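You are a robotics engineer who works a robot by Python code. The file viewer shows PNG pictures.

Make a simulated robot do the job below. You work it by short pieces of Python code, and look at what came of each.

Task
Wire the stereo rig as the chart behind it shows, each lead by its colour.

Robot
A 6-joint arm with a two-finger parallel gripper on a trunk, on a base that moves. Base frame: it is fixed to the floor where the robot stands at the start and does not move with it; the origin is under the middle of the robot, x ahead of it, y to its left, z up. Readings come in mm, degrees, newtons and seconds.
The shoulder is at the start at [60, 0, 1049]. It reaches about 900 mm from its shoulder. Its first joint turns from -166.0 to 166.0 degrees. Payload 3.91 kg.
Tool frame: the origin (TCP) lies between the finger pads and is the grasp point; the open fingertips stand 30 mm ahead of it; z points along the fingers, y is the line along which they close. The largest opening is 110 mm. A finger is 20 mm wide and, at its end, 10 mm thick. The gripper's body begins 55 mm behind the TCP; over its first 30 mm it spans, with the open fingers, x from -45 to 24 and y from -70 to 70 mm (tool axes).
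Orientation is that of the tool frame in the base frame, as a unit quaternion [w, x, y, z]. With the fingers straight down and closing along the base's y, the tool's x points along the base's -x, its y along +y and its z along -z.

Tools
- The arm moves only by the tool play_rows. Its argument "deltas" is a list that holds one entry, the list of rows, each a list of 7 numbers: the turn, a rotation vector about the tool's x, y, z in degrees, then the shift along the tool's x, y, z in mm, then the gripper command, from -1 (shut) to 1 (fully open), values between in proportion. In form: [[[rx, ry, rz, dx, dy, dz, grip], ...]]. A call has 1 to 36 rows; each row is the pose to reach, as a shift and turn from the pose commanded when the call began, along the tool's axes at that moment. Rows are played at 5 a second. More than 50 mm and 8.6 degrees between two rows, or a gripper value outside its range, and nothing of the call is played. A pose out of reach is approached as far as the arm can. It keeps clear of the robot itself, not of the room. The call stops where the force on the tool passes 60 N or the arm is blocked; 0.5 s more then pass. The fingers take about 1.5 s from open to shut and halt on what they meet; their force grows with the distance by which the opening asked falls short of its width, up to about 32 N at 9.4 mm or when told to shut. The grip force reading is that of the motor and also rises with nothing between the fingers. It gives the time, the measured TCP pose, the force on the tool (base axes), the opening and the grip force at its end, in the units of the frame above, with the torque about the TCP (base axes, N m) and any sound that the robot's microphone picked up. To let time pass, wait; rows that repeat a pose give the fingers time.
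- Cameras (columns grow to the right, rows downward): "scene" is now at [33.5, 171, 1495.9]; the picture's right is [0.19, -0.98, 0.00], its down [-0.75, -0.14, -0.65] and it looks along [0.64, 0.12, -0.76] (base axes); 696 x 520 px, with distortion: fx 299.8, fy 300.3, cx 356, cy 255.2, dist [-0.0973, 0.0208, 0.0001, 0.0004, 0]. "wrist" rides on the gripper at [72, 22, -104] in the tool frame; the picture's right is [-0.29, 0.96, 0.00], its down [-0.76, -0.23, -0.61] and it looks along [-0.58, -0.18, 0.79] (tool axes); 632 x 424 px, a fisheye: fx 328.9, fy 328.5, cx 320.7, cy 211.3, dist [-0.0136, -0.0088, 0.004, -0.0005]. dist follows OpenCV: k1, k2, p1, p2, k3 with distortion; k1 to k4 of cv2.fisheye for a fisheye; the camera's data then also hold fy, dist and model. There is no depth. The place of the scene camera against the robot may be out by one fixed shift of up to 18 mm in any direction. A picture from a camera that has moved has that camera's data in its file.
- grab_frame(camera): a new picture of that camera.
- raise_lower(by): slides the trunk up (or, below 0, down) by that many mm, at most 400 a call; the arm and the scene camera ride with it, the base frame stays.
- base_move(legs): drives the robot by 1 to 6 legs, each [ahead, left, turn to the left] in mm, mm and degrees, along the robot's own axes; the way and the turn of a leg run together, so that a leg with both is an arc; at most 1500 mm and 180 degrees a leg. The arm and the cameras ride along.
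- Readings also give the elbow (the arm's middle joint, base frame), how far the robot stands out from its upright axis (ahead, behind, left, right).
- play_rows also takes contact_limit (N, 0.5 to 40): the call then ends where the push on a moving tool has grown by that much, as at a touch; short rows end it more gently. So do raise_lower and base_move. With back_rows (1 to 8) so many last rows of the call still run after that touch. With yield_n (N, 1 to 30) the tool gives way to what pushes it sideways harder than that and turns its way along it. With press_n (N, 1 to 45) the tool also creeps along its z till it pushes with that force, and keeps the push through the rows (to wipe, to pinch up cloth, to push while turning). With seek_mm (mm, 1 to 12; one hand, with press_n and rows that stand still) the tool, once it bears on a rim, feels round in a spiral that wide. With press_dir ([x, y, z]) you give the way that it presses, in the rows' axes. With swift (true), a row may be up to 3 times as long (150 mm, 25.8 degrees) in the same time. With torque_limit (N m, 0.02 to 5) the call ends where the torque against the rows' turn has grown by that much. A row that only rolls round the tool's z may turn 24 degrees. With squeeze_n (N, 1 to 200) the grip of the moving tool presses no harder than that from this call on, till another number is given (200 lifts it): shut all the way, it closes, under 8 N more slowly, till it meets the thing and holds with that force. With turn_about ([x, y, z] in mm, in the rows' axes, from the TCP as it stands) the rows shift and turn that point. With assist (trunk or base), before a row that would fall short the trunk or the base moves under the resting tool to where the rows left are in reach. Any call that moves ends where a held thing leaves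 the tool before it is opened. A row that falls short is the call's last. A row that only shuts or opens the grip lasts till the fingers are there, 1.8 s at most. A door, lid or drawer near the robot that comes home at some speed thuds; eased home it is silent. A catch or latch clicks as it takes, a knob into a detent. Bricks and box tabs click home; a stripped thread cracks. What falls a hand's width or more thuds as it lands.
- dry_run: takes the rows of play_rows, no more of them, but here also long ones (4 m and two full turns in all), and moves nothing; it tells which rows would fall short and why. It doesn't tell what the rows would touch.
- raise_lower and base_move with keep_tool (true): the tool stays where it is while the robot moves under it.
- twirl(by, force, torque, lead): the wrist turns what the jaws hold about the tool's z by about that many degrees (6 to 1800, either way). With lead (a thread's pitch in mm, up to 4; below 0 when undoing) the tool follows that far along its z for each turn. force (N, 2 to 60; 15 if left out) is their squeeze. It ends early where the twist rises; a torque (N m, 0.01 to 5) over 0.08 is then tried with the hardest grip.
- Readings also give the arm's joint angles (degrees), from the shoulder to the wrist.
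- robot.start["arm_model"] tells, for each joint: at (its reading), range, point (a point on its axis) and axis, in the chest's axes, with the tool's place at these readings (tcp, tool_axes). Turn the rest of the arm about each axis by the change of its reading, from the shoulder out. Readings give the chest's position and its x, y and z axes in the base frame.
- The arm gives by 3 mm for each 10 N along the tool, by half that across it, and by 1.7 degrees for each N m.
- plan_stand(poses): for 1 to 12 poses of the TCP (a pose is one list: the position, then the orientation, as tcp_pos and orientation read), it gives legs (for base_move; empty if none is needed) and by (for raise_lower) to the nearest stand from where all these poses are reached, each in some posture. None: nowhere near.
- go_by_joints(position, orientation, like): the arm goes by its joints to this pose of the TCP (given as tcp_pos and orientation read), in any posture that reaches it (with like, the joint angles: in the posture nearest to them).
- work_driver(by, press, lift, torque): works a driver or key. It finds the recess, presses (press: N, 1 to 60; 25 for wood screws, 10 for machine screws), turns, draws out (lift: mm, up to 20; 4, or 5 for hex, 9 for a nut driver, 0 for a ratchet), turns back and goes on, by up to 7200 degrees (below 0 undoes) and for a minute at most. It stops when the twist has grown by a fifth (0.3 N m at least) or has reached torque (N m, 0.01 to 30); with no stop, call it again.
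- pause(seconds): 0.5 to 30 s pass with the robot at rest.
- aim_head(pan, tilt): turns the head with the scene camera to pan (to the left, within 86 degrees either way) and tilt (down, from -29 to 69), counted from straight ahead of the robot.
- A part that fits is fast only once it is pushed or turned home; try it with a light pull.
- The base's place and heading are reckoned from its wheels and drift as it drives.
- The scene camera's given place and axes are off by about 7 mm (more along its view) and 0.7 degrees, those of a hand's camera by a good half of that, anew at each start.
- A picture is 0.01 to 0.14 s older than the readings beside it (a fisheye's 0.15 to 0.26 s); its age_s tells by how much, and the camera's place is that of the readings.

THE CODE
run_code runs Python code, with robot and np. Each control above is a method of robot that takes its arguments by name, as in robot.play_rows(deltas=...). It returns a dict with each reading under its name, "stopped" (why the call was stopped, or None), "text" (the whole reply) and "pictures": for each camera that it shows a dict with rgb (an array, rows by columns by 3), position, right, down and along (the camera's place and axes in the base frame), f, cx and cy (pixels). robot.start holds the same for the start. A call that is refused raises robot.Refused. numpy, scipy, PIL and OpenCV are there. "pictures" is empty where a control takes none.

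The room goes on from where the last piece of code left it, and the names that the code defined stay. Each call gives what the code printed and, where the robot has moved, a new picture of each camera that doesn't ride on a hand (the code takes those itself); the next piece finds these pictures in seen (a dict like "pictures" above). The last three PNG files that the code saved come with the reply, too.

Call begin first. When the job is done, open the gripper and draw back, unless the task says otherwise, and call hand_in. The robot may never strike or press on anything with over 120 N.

Request:
begin()

```text
The code runs in /workdir/runs/start0.
clock: 0.0
tcp_pos: [452.6, -103.5, 1135.3]
orientation: [0.0, 0.0, 1.0, -0.001]
ft_force: [0.4, 0.7, -0.5]
moment: [-0.02, 0.04, 0.01]
finger_gap: 110.0
grasp_force: 0.0
joint angles: [14.7, 16.6, 0.0, 79.4, 0.0, 83.9, -14.7]
elbow: [131.4, -18.4, 1404.4]
trunk travel left (down, up): [-489.0, 101.0]
robot x, y, heading: [-1.5, 0.7, -0.1]
stands out: [501.0, 296.0, 296.0, 296.0]
chest position: [0.7, -0.4, 1047.3]
chest axes: [[1.0, 0.0, -0.0005], [0.0, 1.0, -0.0003], [0.0005, 0.0003, 1.0]]
head pan, tilt: [10.9, 49.5]
at 0 s; pictures: scene
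```

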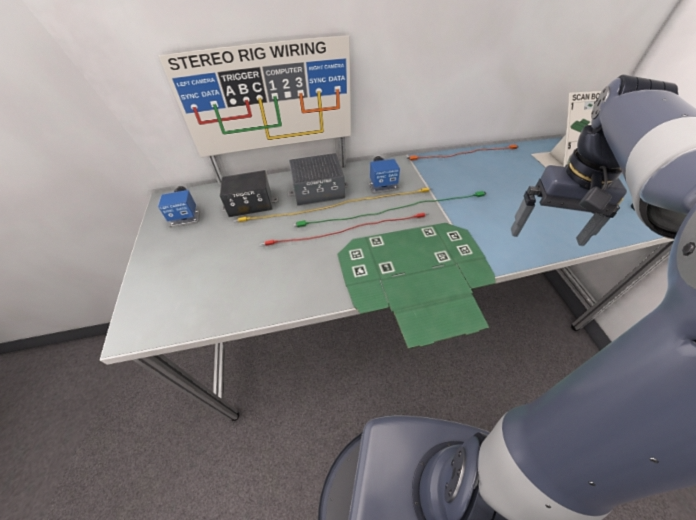

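```python
import PIL.Image as I, cv2, time
print(robot.start.keys())
for k,v in robot.start.items():
    if k!='pictures': print(k, v)
p=robot.start['pictures']['scene']
print({k:v for k,v in p.items() if k!='rgb'})
im=I.fromarray(p['rgb'])
im.crop((140,20,380,170)).resize((1440,900),I.LANCZOS).save('a.png')
im.crop((140,130,540,290)).resize((1600,640),I.LANCZOS).save('b.png')
w=robot.grab_frame(camera='wrist')
print(w.keys())
pw=w['pictures']['wrist']
print({k:v for k,v in pw.items() if k!='rgb'})
I.fromarray(pw['rgb']).save('c.png')
```

```text
dict_keys(['stopped', 'text', 'clock', 'tcp_pos', 'orientation', 'ft_force', 'moment', 'finger_gap', 'grasp_force', 'joint angles', 'elbow', 'trunk travel left (down, up)', 'robot x, y, heading', 'stands out', 'chest position', 'chest axes', 'head pan, tilt', 'pictures', 'arm_model'])
stopped None
text clock: 0.0
tcp_pos: [452.6, -103.5, 1135.3]
orientation: [0.0, 0.0, 1.0, -0.001]
ft_force: [0.4, 0.7, -0.5]
moment: [-0.02, 0.04, 0.01]
finger_gap: 110.0
grasp_force: 0.0
joint angles: [14.7, 16.6, 0.0, 79.4, 0.0, 83.9, -14.7]
elbow: [131.4, -18.4, 1404.4]
trunk travel left (down, up): [-489.0, 101.0]
robot x, y, heading: [-1.5, 0.7, -0.1]
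stands out: [501.0, 296.0, 296.0, 296.0]
chest position: [0.7, -0.4, 1047.3]
chest axes: [[1.0, 0.0, -0.0005], [0.0, 1.0, -0.0003], [0.0005, 0.0003, 1.0]]
head pan, tilt: [10.9, 49.5]
clock 0.0
tcp_pos [452.6, -103.5, 1135.3]
orientation [0.0, 0.0, 1.0, -0.001]
ft_force [0.4, 0.7, -0.5]
moment [-0.02, 0.04, 0.01]
finger_gap 110.0
grasp_force 0.0
joint angles [14.7, 16.6, 0.0, 79.4, 0.0, 83.9, -14.7]
elbow [131.4, -18.4, 1404.4]
trunk travel left (down, up) [-489.0, 101.0]
robot x, y, heading [-1.5, 0.7, -0.1]
stands out [501.0, 296.0, 296.0, 296.0]
chest position [0.7, -0.4, 1047.3]
chest axes [[1.0, 0.0, -0.0005], [0.0, 1.0, -0.0003], [0.0005, 0.0003, 1.0]]
head pan, tilt [10.9, 49.5]
arm_model {'at': [14.69, 16.63, 0.0, 79.43, -0.01, 83.93, -14.7], 'range': [[-164.0, 164.0], [-84.0, 118.0], [0.0, 0.0], [2.0, 152.0], [-164.0, 164.0], [-115.0, 115.0], [-172.0, 172.0]], 'point': [[59.6, -0.2, -165.4], [59.5, -0.3, 0.2], [89.7, -8.2, 104.8], [132.3, -19.5, 357.6], [232.7, -45.8, 316.4], [452.5, -103.4, 292.4], [452.5, -103.4, 222.4]], 'axis': [[0.0005, 0.0003, -1.0], [0.2536, 0.9673, 0.0004], [0.0, 0.0, 0.0], [0.2536, 0.9673, 0.0004], [0.962, -0.2521, -0.1052], [0.2536, 0.9673, 0.0003], [0.0005, 0.0001, -1.0]], 'slides': [False, False, False, False, False, False, False], 'tcp': [452.6, -103.4, 87.4], 'tool_axes': [[-1.0, -0.0002, -0.0005], [-0.0002, 1.0, 0.0001], [0.0005, 0.0001, -1.0]]}
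{'position': array([  33.5,  171. , 1495.9]), 'right': array([ 1.89e-01, -9.82e-01,  2.00e-04]), 'down': array([-0.7475, -0.144 , -0.6485]), 'along': array([ 0.6368,  0.1224, -0.7612]), 'f': 299.8, 'cx': 356.0, 'cy': 255.2, 'fy': 300.3, 'dist': array([-0.0973,  0.0208,  0.0001,  0.0004,  0.    ]), 'model': 'radial', 'age_s': 0.095}
dict_keys(['stopped', 'text', 'taken', 'pictures'])
{'position': array([ 382.3,  -80.1, 1239.3]), 'right': array([ 0.2897,  0.9571, -0.0014]), 'down': array([ 0.7603, -0.2292,  0.6077]), 'along': array([ 0.5814, -0.1772, -0.7941]), 'f': 328.9, 'cx': 320.7, 'cy': 211.3, 'fy': 328.5, 'dist': array([-0.0136, -0.0088,  0.004 , -0.0005]), 'model': 'fisheye', 'age_s': 0.21}
at 0 s; pictures: a.png, b.png, c.png
```

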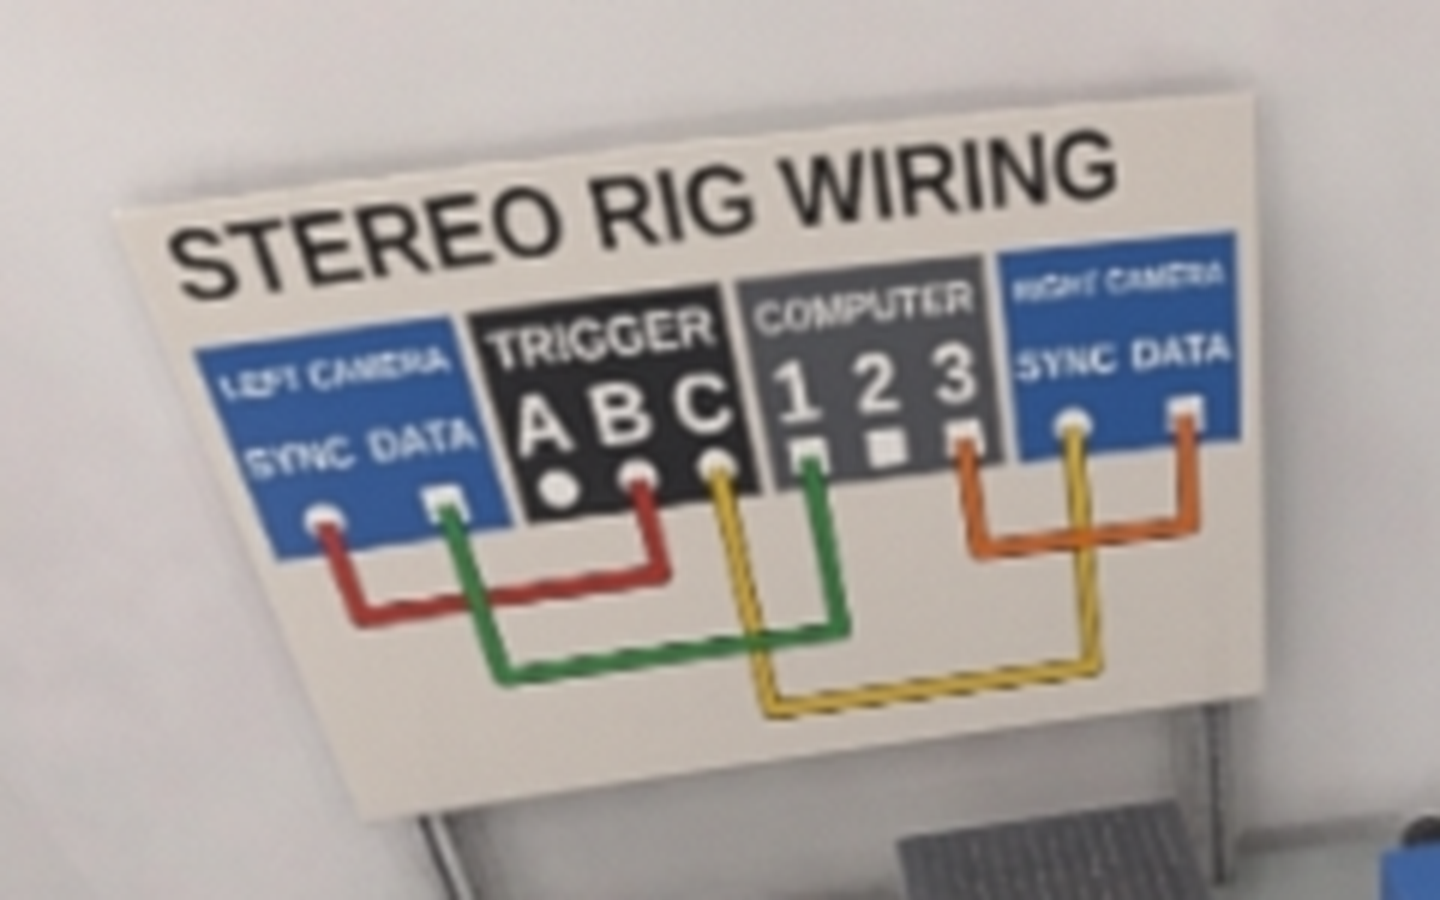

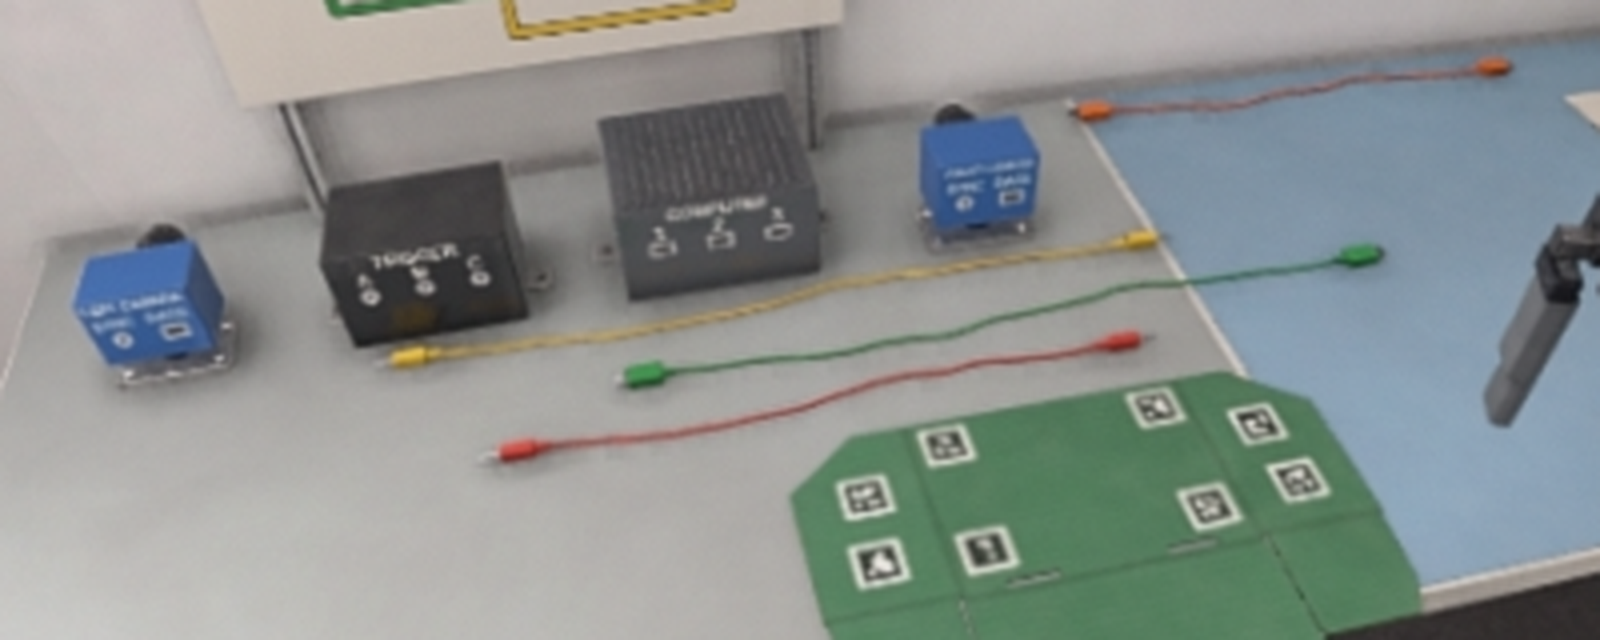

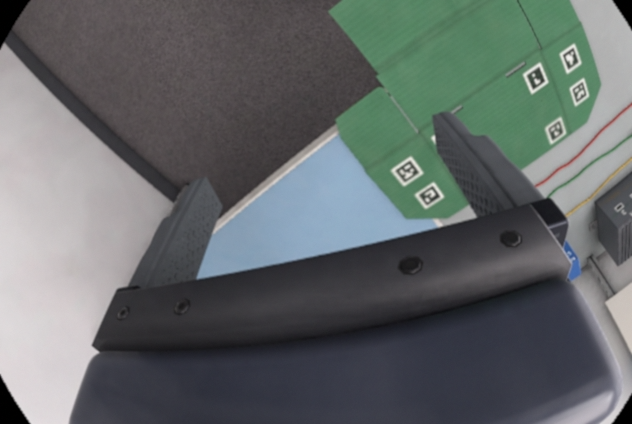

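```python
from scipy.spatial.transform import Rotation as Rot
np.set_printoptions(precision=2,suppress=True,linewidth=150)
def Kof(p): return np.array([[p['f'],0,p['cx']],[0,p['fy'],p['cy']],[0,0,1.]])
def Rc(p):
    M=np.array([p['right'],p['down'],p['along']]).T
    u,s,vt=np.linalg.svd(M); return u@vt
def ray(p,uv):
    uv=np.array(uv,float).reshape(-1,1,2)
    if p['model']=='fisheye': n=cv2.fisheye.undistortPoints(uv,Kof(p),np.array(p['dist'],float))
    else: n=cv2.undistortPointsIter(uv,Kof(p),np.array(p['dist'],float),None,None,(3,50,1e-9))
    n=n.reshape(-1,2); d=np.c_[n,np.ones(len(n))]@Rc(p).T
    d/=np.linalg.norm(d,axis=1)[:,None]
    return d[0] if len(d)==1 else d
def proj(p,X):
    X=np.array(X,float).reshape(-1,3); c=(X-p['position'])@Rc(p)
    if p['model']=='fisheye':
        r=np.hypot(c[:,0],c[:,1]); th=np.arctan2(r,c[:,2]); k=p['dist']
        td=th*(1+k[0]*th**2+k[1]*th**4+k[2]*th**6+k[3]*th**8)
        s=td/np.maximum(r,1e-9)
        o=np.c_[p['f']*c[:,0]*s+p['cx'],p['fy']*c[:,1]*s+p['cy']]
    else:
        o=cv2.projectPoints(c,np.zeros(3),np.zeros(3),Kof(p),np.array(p['dist'],float))[0].reshape(-1,2)
    return o[0] if len(o)==1 else o
def onz(p,uv,z):
    d=ray(p,uv); 
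    if d.ndim==1: return p['position']+d*(z-p['position'][2])/d[2]
    return p['position']+d*((z-p['position'][2])/d[:,2])[:,None]
def tri(obs):
    A=np.zeros((3,3));b=np.zeros(3)
    for p,uv in obs:
        d=ray(p,uv);M=np.eye(3)-np.outer(d,d);A+=M;b+=M@p['position']
    X=np.linalg.solve(A,b)
    return X,[np.round(proj(p,X)-np.array(uv),1) for p,uv in obs]
ps=robot.start['pictures']['scene']
for a,b in [((429,232),(556,131)),((454,236),(429,195)),((464,250),(407,171)),((376,241),(556,131)),((386,267),(535,78)),((360,271),(570,57)),((356,254),(579,92))]:
    print(tri([(ps,a),(pw,b)]))
```

```text
(array([ 526.7 ,   97.55, 1015.67]), [array([0.4, 2.4]), array([3.3, 5.2])])
(array([686.57,  -1.41, 858.32]), [array([0.6, 2.4]), array([2.9, 3.9])])
(array([633.35, -28.43, 861.9 ]), [array([0.9, 2.2]), array([3.4, 3.6])])
(array([628.68, 224.74, 852.19]), [array([0.4, 2.1]), array([2.2, 3.4])])
(array([537.81, 182.86, 852.52]), [array([0.8, 2.4]), array([3.3, 3.8])])
(array([510.98, 250.08, 853.76]), [array([0.7, 2.2]), array([2.8, 3.3])])
(array([569.63, 272.62, 850.83]), [array([0.5, 2.2]), array([2.5, 3.5])])
at 0 s; pictures: none, as the robot has not moved
```

```python
for n,uv in dict(tabFL=(101,359),tabFR=(670,239),tabBL=(152,190),tabBR=(560,135),redL=(270,243),redR=(420,215),grL=(301,224),grR=(480,194),yeL=(242,219),yeR=(425,190),orL=(413,157),orR=(513,147),trigBL=(229,216),trigBR=(272,209),compBL=(297,205),compBR=(345,197),lcamB=(170,226),lcamBR=(197,221),rcamBL=(373,192),rcamBR=(398,189),cardFL=(409,347),cardFR=(489,327),cardBL=(352,239),cardBR=(446,223),sign=(545,166)).items():
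    print(n,onz(ps,uv,853))
```

```text
tabFL [150.64 794.27 853.  ]
tabFR [ 833.74 -719.76  853.  ]
tabBL [ 738.19 1070.48  853.  ]
tabBR [1477.46 -524.15  853.  ]
redL [569.7  531.88 853.  ]
redR [775.85 105.1  853.  ]
grL [663.82 466.15 853.  ]
grR [928.79 -98.06 853.  ]
yeL [651.4 660.8 853. ]
yeR [910.69  93.97 853.  ]
orL [1117.76  148.52  853.  ]
orR [1298.7  -273.31  853.  ]
trigBL [657.07 709.98 853.  ]
trigBR [714.38 582.54 853.  ]
compBL [748.41 507.39 853.  ]
compBR [818.35 359.91 853.  ]
lcamB [579.11 883.06 853.  ]
lcamBR [616.36 804.88 853.  ]
rcamBL [863.4  270.85 853.  ]
rcamBR [897.25 187.57 853.  ]
cardFL [327.2  105.65 853.  ]
cardFR [410.59 -79.96 853.  ]
cardBL [630.72 297.84 853.  ]
cardBR [754.65  22.48 853.  ]
sign [1176.45 -382.05  853.  ]
at 0 s; pictures: none, as the robot has not moved
```

```python
def save(p,name,crop=None,s=2):
    im=I.fromarray(p['rgb'])
    if crop: im=im.crop(crop)
    im.resize((int(im.width*s),int(im.height*s)),I.BICUBIC).save(name)
def sc(): return robot.grab_frame(camera='scene')['pictures']['scene']
def wr(): return robot.grab_frame(camera='wrist')['pictures']['wrist']
r=robot.aim_head(pan=60,tilt=69); p1=sc(); save(p1,'a.png',s=1.5)
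r=robot.aim_head(pan=-20,tilt=69); p2=sc(); save(p2,'b.png',s=1.5)
r=robot.aim_head(pan=35,tilt=40); p3=sc(); save(p3,'c.png',s=2)
print(r['text'])
for uv in [(365,420),(420,416),(480,430),(352,500)]: print(onz(ps,uv,882),onz(ps,uv,800))
```

```text
clock: 5.1
tcp_pos: [452.6, -103.5, 1135.3]
orientation: [0.0, 0.0, 1.0, -0.001]
ft_force: [-0.2, 0.1, 0.5]
moment: [-0.02, 0.03, -0.01]
finger_gap: 110.0
grasp_force: 0.2
joint angles: [14.7, 16.6, 0.0, 79.4, 0.0, 83.9, -14.7]
elbow: [131.4, -18.4, 1404.4]
trunk travel left (down, up): [-489.0, 101.0]
robot x, y, heading: [-1.5, 0.7, -0.1]
stands out: [501.0, 296.0, 296.0, 296.0]
chest position: [0.7, -0.4, 1047.3]
chest axes: [[1.0, 0.0, -0.0005], [0.0, 1.0, -0.0003], [0.0005, 0.0003, 1.0]]
head pan, tilt: [34.9, 40.1]
[153.41 176.89 882.  ] [169.42 177.67 800.  ]
[178.89  75.86 882.  ] [198.31  63.16 800.  ]
[172.48 -36.82 882.  ] [191.05 -64.58 800.  ]
[ 26.52 176.39 882.  ] [ 25.59 177.11 800.  ]
at 5 s; pictures: scene, a.png, b.png, c.png
```

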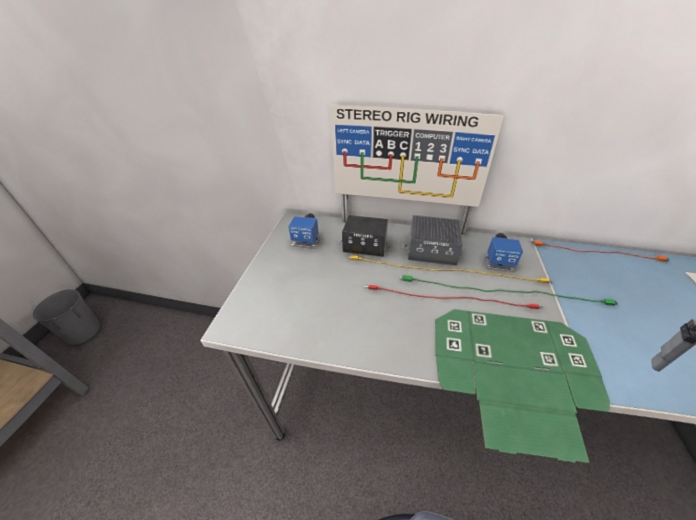

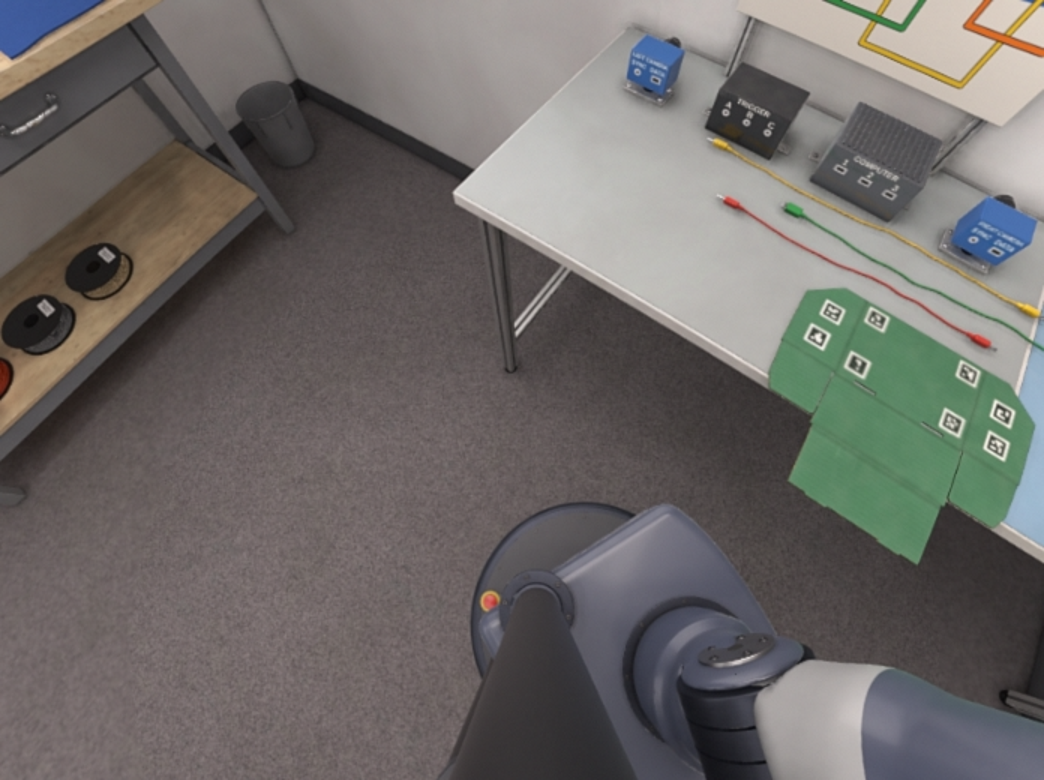

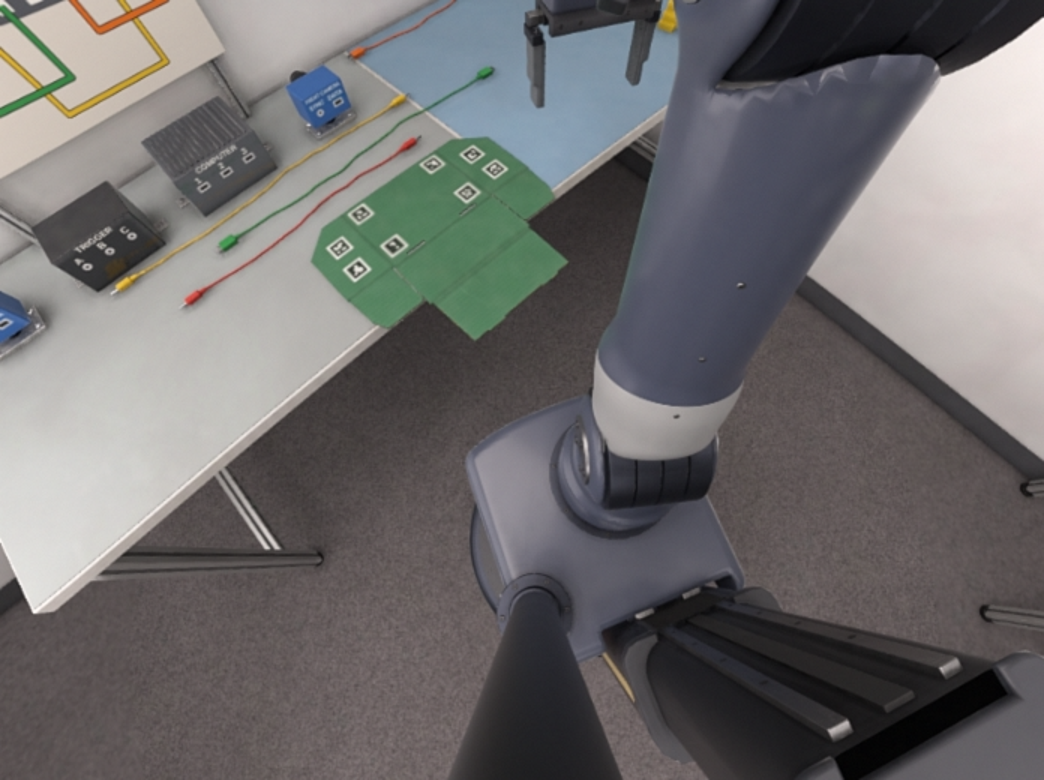

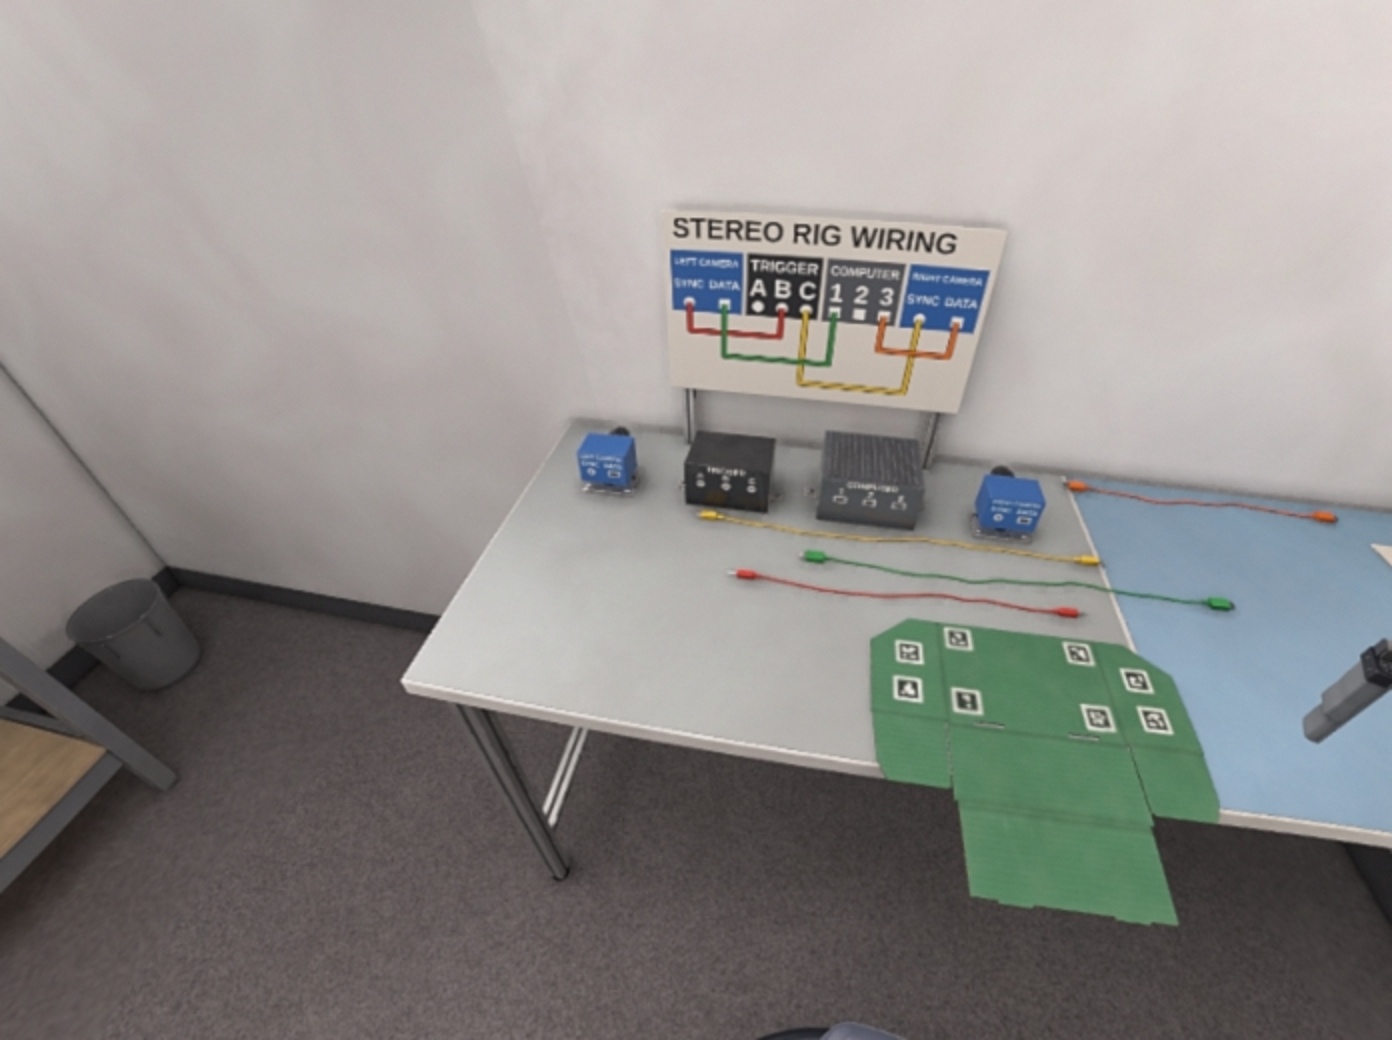

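```python
S={'r':r}
def q2R(q): return Rot.from_quat([q[1],q[2],q[3],q[0]]).as_matrix()
def R2q(R):
    q=Rot.from_matrix(R).as_quat(); return [float(q[3]),float(q[0]),float(q[1]),float(q[2])]
S['g']=1.0
def pose(): return np.array(S['r']['tcp_pos'],float),q2R(S['r']['orientation'])
def brief(r):
    ex=[l for l in r['text'].split('\n') if not any(l.startswith(k) for k in ['clock','tcp_pos','orientation','ft_force','moment','finger_gap','grasp_force','joint angles','elbow','trunk travel','robot x','stands out','chest','head pan'])]
    print('t',r['clock'],'tcp',r['tcp_pos'],'F',r['ft_force'],'M',r['moment'],'gap',r['finger_gap'],'gf',r['grasp_force'],'J',r['joint angles'],'stop',r['stopped'],ex)
def rows_to(P,R,g,step=40,rstep=7,P0=None,R0=None):
    if P0 is None: P0,R0=pose()
    d=R0.T@(np.array(P,float)-P0); rv=Rot.from_matrix(R0.T@R).as_rotvec(degrees=True)
    n=int(max(1,np.ceil(np.linalg.norm(d)/step),np.ceil(np.linalg.norm(rv)/rstep)))
    return [[*map(float,rv*(i/n)),*map(float,d*(i/n)),float(g)] for i in range(1,n+1)]
def play(rows,quiet=False,**k):
    r=robot.play_rows(deltas=[rows],**k); S['r']=r; S['g']=rows[-1][6]
    if not quiet or r['stopped']: brief(r)
    return r
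def move(P,R=None,g=None,step=40,rstep=7,quiet=False,hold=0,**k):
    if R is None: R=pose()[1]
    if g is None: g=S['g']
    for it in range(5):
        rows=rows_to(P,R,g,step,rstep)
        if len(rows)+hold<=36: return play(rows+[rows[-1]]*hold,quiet,**k)
        r=play(rows[:min(30,len(rows)-1)],True,**k)
        if r['stopped']: return r
def dry(P,R):
    print(robot.dry_run(deltas=[rows_to(P,R,S['g'],step=100,rstep=15)])['text'])
def toolR(yaw,tilt):
    # yaw: base-frame heading of the tool's -x (plug direction); tilt: fingers lean forward
    R0=np.array([[-1,0,0],[0,1,0],[0,0,-1.]])
    return Rot.from_euler('z',yaw,degrees=True).as_matrix()@Rot.from_euler('y',-tilt,degrees=True).as_matrix()@R0
print(toolR(0,30))
S['r']=robot.raise_lower(by=95); brief(S['r'])
dry([280,-400,900],toolR(130,30))
dry([330,-380,900],toolR(-170,30))
print(onz(ps,(575,328),0),onz(ps,(238,419),0))
```

```text
[[-0.87  0.    0.5 ]
 [ 0.    1.    0.  ]
 [-0.5   0.   -0.87]]
t 6.8 tcp [453.5, -102.9, 1230.5] F [-1.1, -0.3, -0.2] M [0.0, 0.02, 0.03] gap 110.0 gf 0.0 J [14.7, 16.7, 0.0, 79.5, 0.0, 83.9, -14.7] stop None []
would fall short: row 9 (row 9: joint 6 at its end (1 is at the shoulder); short by 51.0 mm and 14.0 degrees; another posture of the arm reaches the last pose; with assist the robot looks for a place from which the rows are in reach)
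every row is in reach
[ 987.15 -914.69    0.  ] [209.33 758.91   0.  ]
at 7 s; pictures: scene
```

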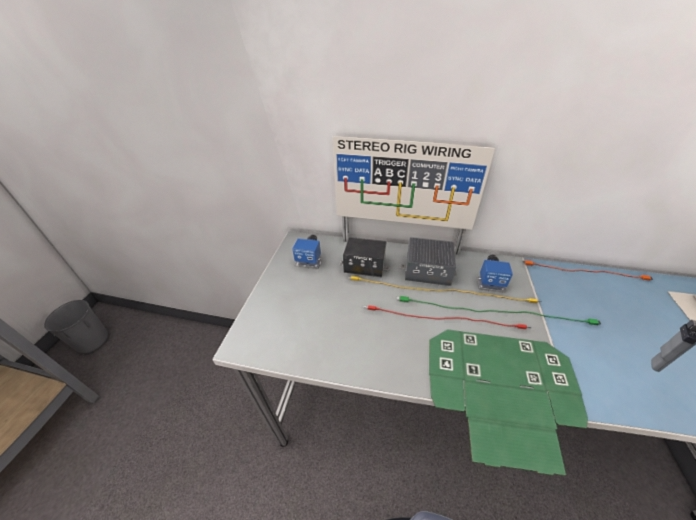

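```python
for P,y,t in [([330,-250,880],-170,50),([400,-300,900],-175,50),([450,-350,900],-178,45),([350,-400,880],-178,50)]:
    print(P,y,t); dry(P,toolR(y,t))
```

```text
[330, -250, 880] -170 50
every row is in reach
[400, -300, 900] -175 50
every row is in reach
[450, -350, 900] -178 45
every row is in reach
[350, -400, 880] -178 50
every row is in reach
at 7 s; pictures: scene
```

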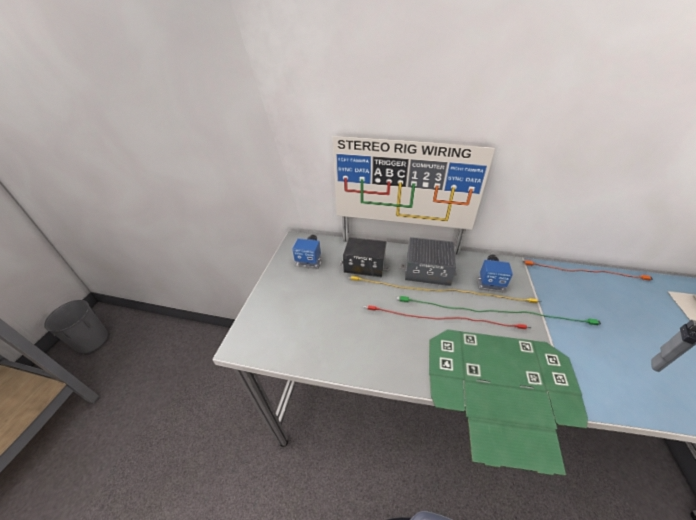

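```python
move([380,-330,1100],toolR(-100,10))
move([350,-330,930],toolR(-178,50))
p=wr(); save(p,'a.png'); print(p['position'])
```

```text
t 10.4 tcp [379.1, -328.5, 1099.2] F [-0.3, 0.8, -0.6] M [0.04, -0.01, 0.02] gap 110.0 gf 0.0 J [42.1, 29.0, 0.0, 87.3, -9.6, 58.6, 62.5] stop None ["joints allow a turn about the tool's z of: [110.0, -230.0]"]
t 14.0 tcp [350.5, -331.3, 930.6] F [-0.8, -0.5, 0.7] M [-0.04, -0.03, -0.04] gap 110.0 gf 0.0 J [36.1, 67.5, 0.0, 64.8, -28.2, 90.7, 152.8] stop None ["joints allow a turn about the tool's z of: [20.0, -320.0]"]
[ 478.3 -347.3  942.2]
at 14 s; pictures: scene, a.png
```

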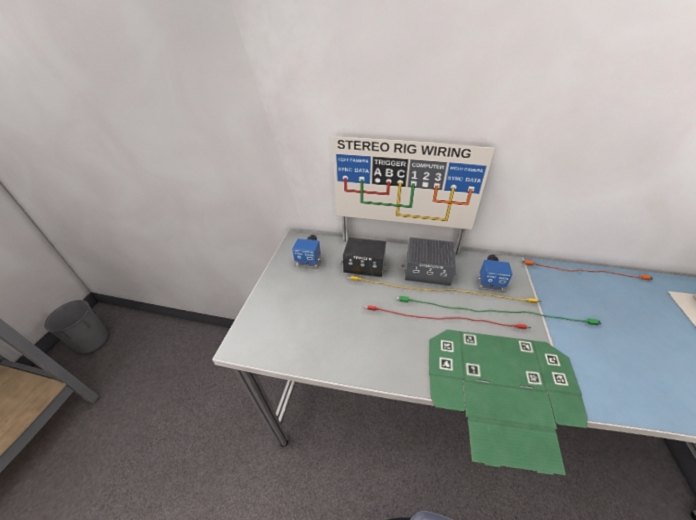

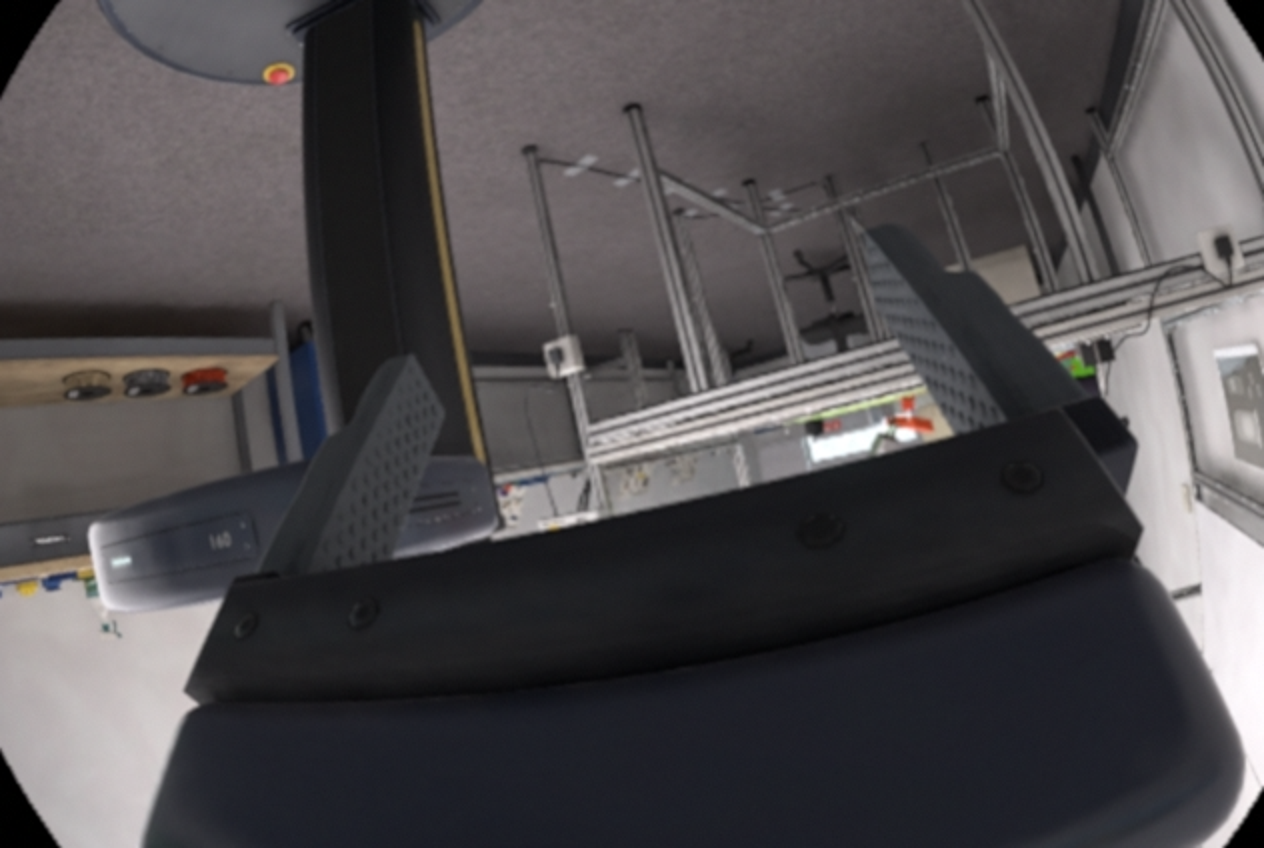

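```python
for uv in [(92,524),(105,610),(200,487),(290,462),(470,458),(497,530),(330,400),(400,330)]:
    d=ray(p,np.array(uv)/2); 
    print(uv,[np.round(p['position']+d*(x-p['position'][0])/d[0]) for x in (170,150,0,-100)])
```

```text
(92, 524) [array([170., 140., 901.]), array([150., 171., 898.]), array([  0., 408., 879.]), array([-100.,  566.,  865.])]
(105, 610) [array([170., 147., 970.]), array([150., 179., 971.]), array([  0., 420., 985.]), array([-100.,  580.,  994.])]
(200, 487) [array([170., -11., 897.]), array([150.,  11., 895.]), array([  0., 174., 873.]), array([-100.,  283.,  858.])]
(290, 462) [array([170., -96., 898.]), array([150., -80., 895.]), array([  0.,  42., 873.]), array([-100.,  124.,  859.])]
(470, 458) [array([ 170., -213.,  920.]), array([ 150., -204.,  918.]), array([   0., -139.,  908.]), array([-100.,  -96.,  900.])]
(497, 530) [array([ 170., -219.,  958.]), array([ 150., -211.,  959.]), array([   0., -149.,  967.]), array([-100., -107.,  973.])]
(330, 400) [array([ 170., -133.,  870.]), array([ 150., -119.,  865.]), array([  0., -15., 830.]), array([-100.,   54.,  806.])]
(400, 330) [array([ 170., -186.,  844.]), array([ 150., -176.,  838.]), array([  0., -97., 790.]), array([-100.,  -45.,  758.])]
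at 14 s; pictures: none, as the robot has not moved
```

```python
move([400,-250,1120],toolR(-90,10),quiet=True)
move([450,0,1150],toolR(0,10))
H=24.5
U=np.array([np.cos(np.radians(H)),np.sin(np.radians(H)),0]);V=np.array([-U[1],U[0],0]);Z=np.array([0,0,1.])
RT=np.array([U,V,Z]).T
def B(u,v=None,z=None):
    return RT@np.array(u if v is None else [u,v,z],float)
def T(P): return np.array(P,float)@RT
def goto_base(u,v,h=0,**k):
    x,y,hd=S['r']['robot x, y, heading']; t=B(u,v,0)[:2]-[x,y]
    c,s=np.cos(np.radians(hd)),np.sin(np.radians(hd))
    legs=[]
    dh=H+h-hd
    if abs(dh)>0.5:
        legs.append([0,0,float(dh)]); c,s=np.cos(np.radians(H+h)),np.sin(np.radians(H+h))
    legs.append([float(c*t[0]+s*t[1]),float(-s*t[0]+c*t[1]),0])
    r=robot.base_move(legs=legs,**k); S['r']=r; brief(r); print(r['robot x, y, heading'],T([*r['robot x, y, heading'][:2],0]),r['chest position'])
goto_base(125,170)
robot.aim_head(pan=-10,tilt=45)
```

```text
t 21.1 tcp [452.5, -2.9, 1149.9] F [-0.2, 0.4, 0.4] M [0.01, 0.02, 0.01] gap 110.0 gf 0.0 J [0.6, 13.4, 0.0, 98.6, 0.3, 58.0, -0.5] stop None ["joints allow a turn about the tool's z of: [170.0, -170.0]"]
t 24.1 tcp [454.1, 395.6, 1149.6] F [0.5, -0.4, 0.0] M [0.03, 0.04, 0.01] gap 110.0 gf 0.0 J [0.7, 13.4, 0.0, 98.6, 0.3, 58.0, -0.5] stop None []
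[42.7, 205.1, 25.2] [123.91 168.93   0.  ] [43.4, 206.7, 1144.0]
at 26 s; pictures: scene
```

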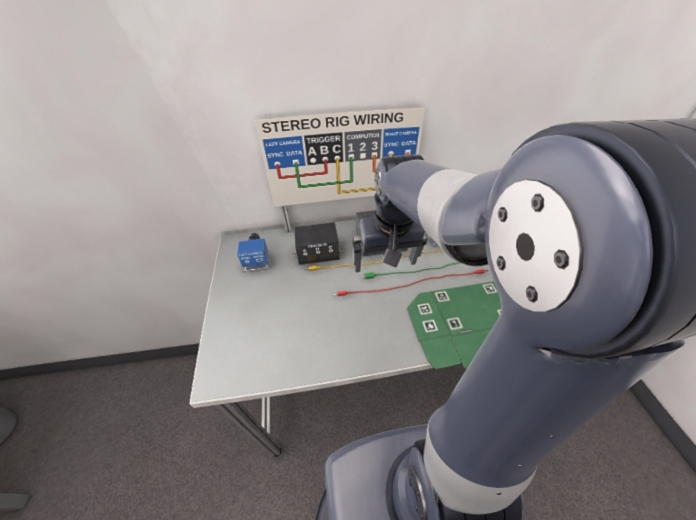

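```python
def TR(yaw,tilt): return toolR(H+yaw,tilt)
def mv(u,v,z,yaw=None,tilt=None,**k):
    return move(B(u,v,z),None if yaw is None else TR(yaw,tilt),**k)
def wr(w=0.3):
    time.sleep(w)
    return robot.grab_frame(camera='wrist')['pictures']['wrist']
def up(p,name,s=2,crop=None):
    im=I.fromarray(p['rgb'])
    if crop: im=im.crop(crop)
    im.resize((int(im.width*s),int(im.height*s)),I.BICUBIC).rotate(180).save(name)
mv(820,90,960,0,30)
pA=wr(); save(pA,'a.png')
mv(820,300,950,0,30)
pB=wr(); save(pB,'b.png')
```

```text
t 28.2 tcp [708.2, 424.7, 962.0] F [0.6, 0.3, -0.7] M [-0.02, -0.03, 0.02] gap 110.0 gf 0.0 J [9.1, 57.0, 0.0, 70.3, 10.4, 23.3, -17.0] stop None ["joints allow a turn about the tool's z of: [190.0, -150.0]"]
t 30.6 tcp [619.4, 610.5, 947.4] F [1.0, -0.1, -0.4] M [-0.05, 0.01, 0.02] gap 110.0 gf 0.1 J [-12.7, 59.2, 0.0, 68.7, -16.4, 23.5, 26.8] stop None ["joints allow a turn about the tool's z of: [140.0, -200.0]"]
at 31 s; pictures: scene, a.png, b.png
```

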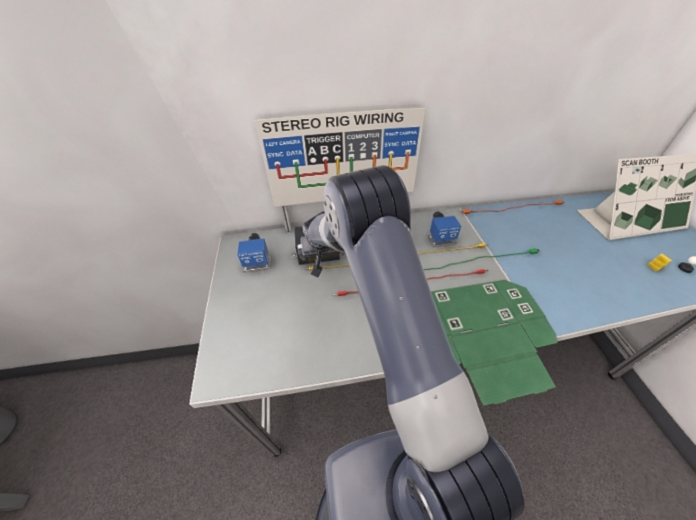

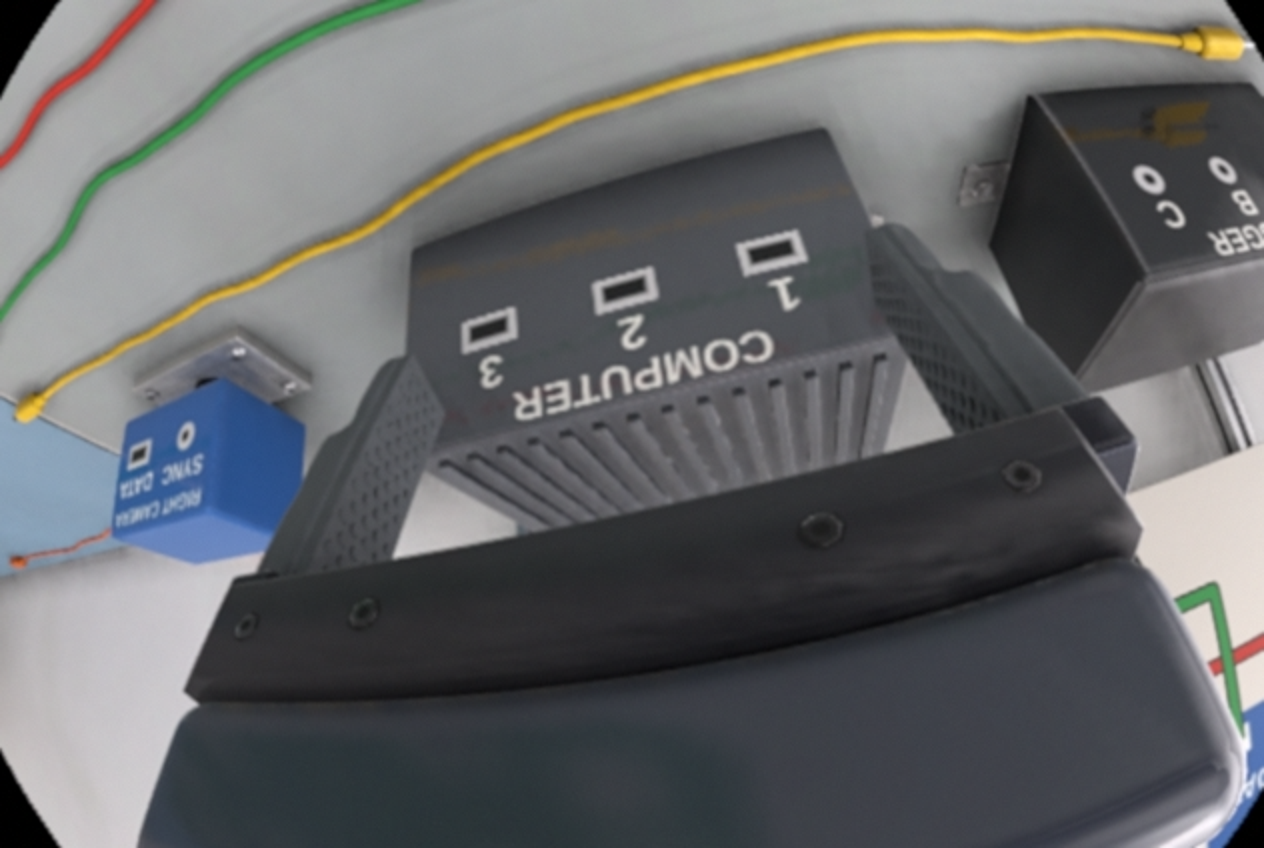

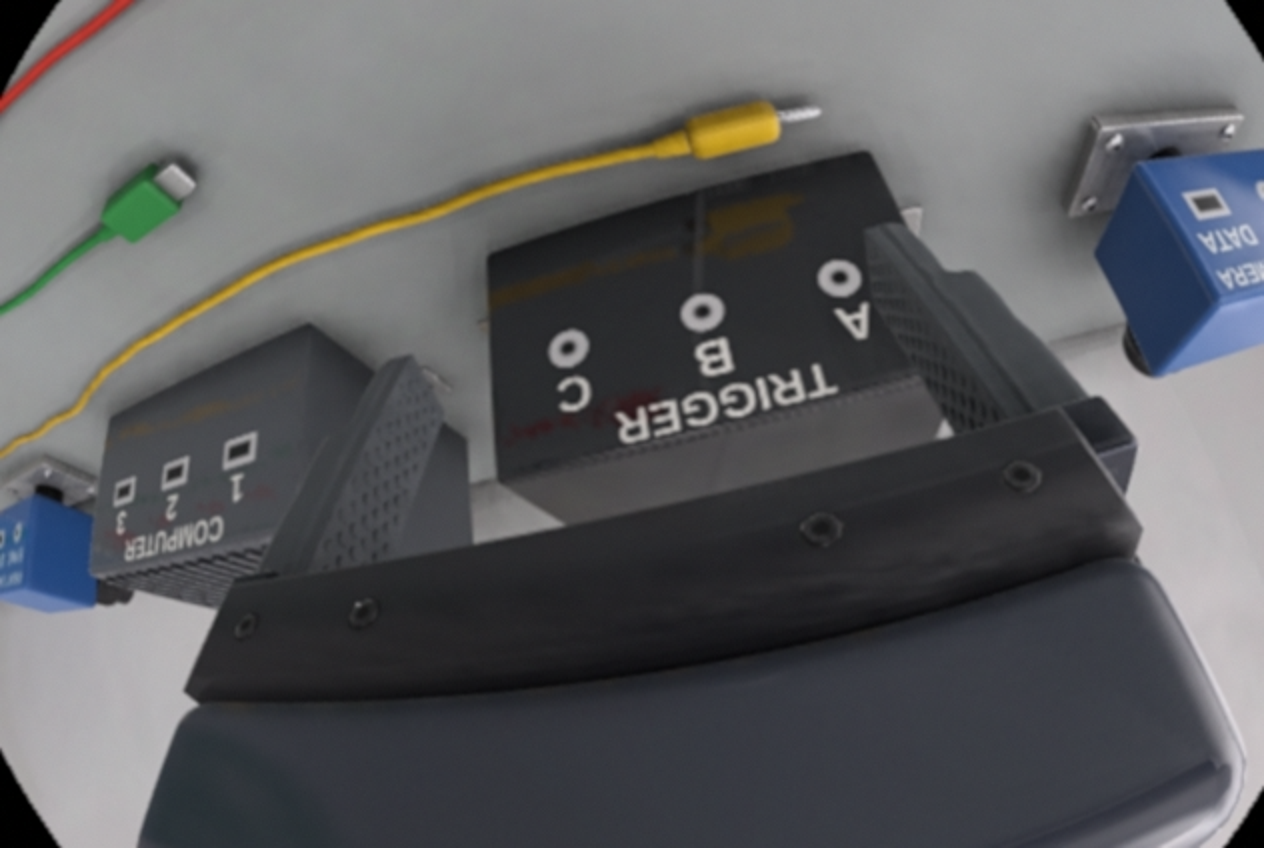

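```python
cal=[]
mv(700,150,990,0,10,quiet=True)
for (u,v,z,y,t) in [(640,60,950,0,0),(650,60,930,0,30),(620,90,950,70,10),(600,80,990,110,0),(620,60,940,40,-20),(620,0,950,-40,20),(600,-10,940,-90,10),(600,-20,930,-90,35),(610,20,980,-130,0),(640,20,1010,-20,10)]:
    r=mv(u,v,z,y,t,quiet=True,hold=3)
    p=wr(); p['tcp']=pose(); cal.append(p); print(np.round(T(r['tcp_pos']),1),r['joint angles'],r['chest position'])
im=I.new('RGB',(632*3,424*4))
for i,p in enumerate(cal): im.paste(I.fromarray(p['rgb']),(632*(i%3),424*(i//3)))
im.save('a.png')
print(cv2.__version__,hasattr(cv2,'aruco'))
```

```text
[638.   58.3 949.3] [14.8, 47.3, 0.0, 87.2, 0.2, 45.3, -14.1] [44.2, 207.1, 1143.9]
[650.8  62.3 931.4] [17.3, 46.2, 0.0, 104.7, 88.9, 8.1, -103.6] [44.1, 207.0, 1143.9]
[618.5  90.4 950.3] [15.9, 44.9, 0.0, 93.4, 15.3, 41.9, -96.9] [44.1, 207.0, 1143.9]
[601.2  81.2 989.5] [12.9, 38.3, 0.0, 95.4, 0.0, 46.0, -122.0] [44.0, 207.1, 1143.9]
[621.2  60.5 941.3] [8.4, 52.8, 0.0, 81.0, -16.9, 61.0, -37.4] [44.2, 207.2, 1143.9]
[616.6  -2.1 949.5] [19.6, 42.7, 0.0, 101.0, -20.8, 18.8, 39.7] [44.1, 206.9, 1143.9]
[604.  -10.2 939.4] [19.9, 46.8, 0.0, 92.3, -15.6, 38.5, 82.5] [44.2, 206.9, 1143.9]
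[599.2 -19.6 928.6] [10.8, 50.9, 0.0, 96.3, -57.6, 42.1, 127.2] [44.1, 207.1, 1143.9]
[607.9  19.5 981.8] [20.5, 41.7, 0.0, 90.4, 0.3, 47.6, 109.9] [44.1, 206.9, 1143.9]
[ 640.2   19.8 1011.2] [18.8, 38.4, 0.0, 90.8, -0.7, 41.0, 2.5] [44.1, 206.9, 1143.9]
4.12.0 True
at 57 s; pictures: scene, a.png
```

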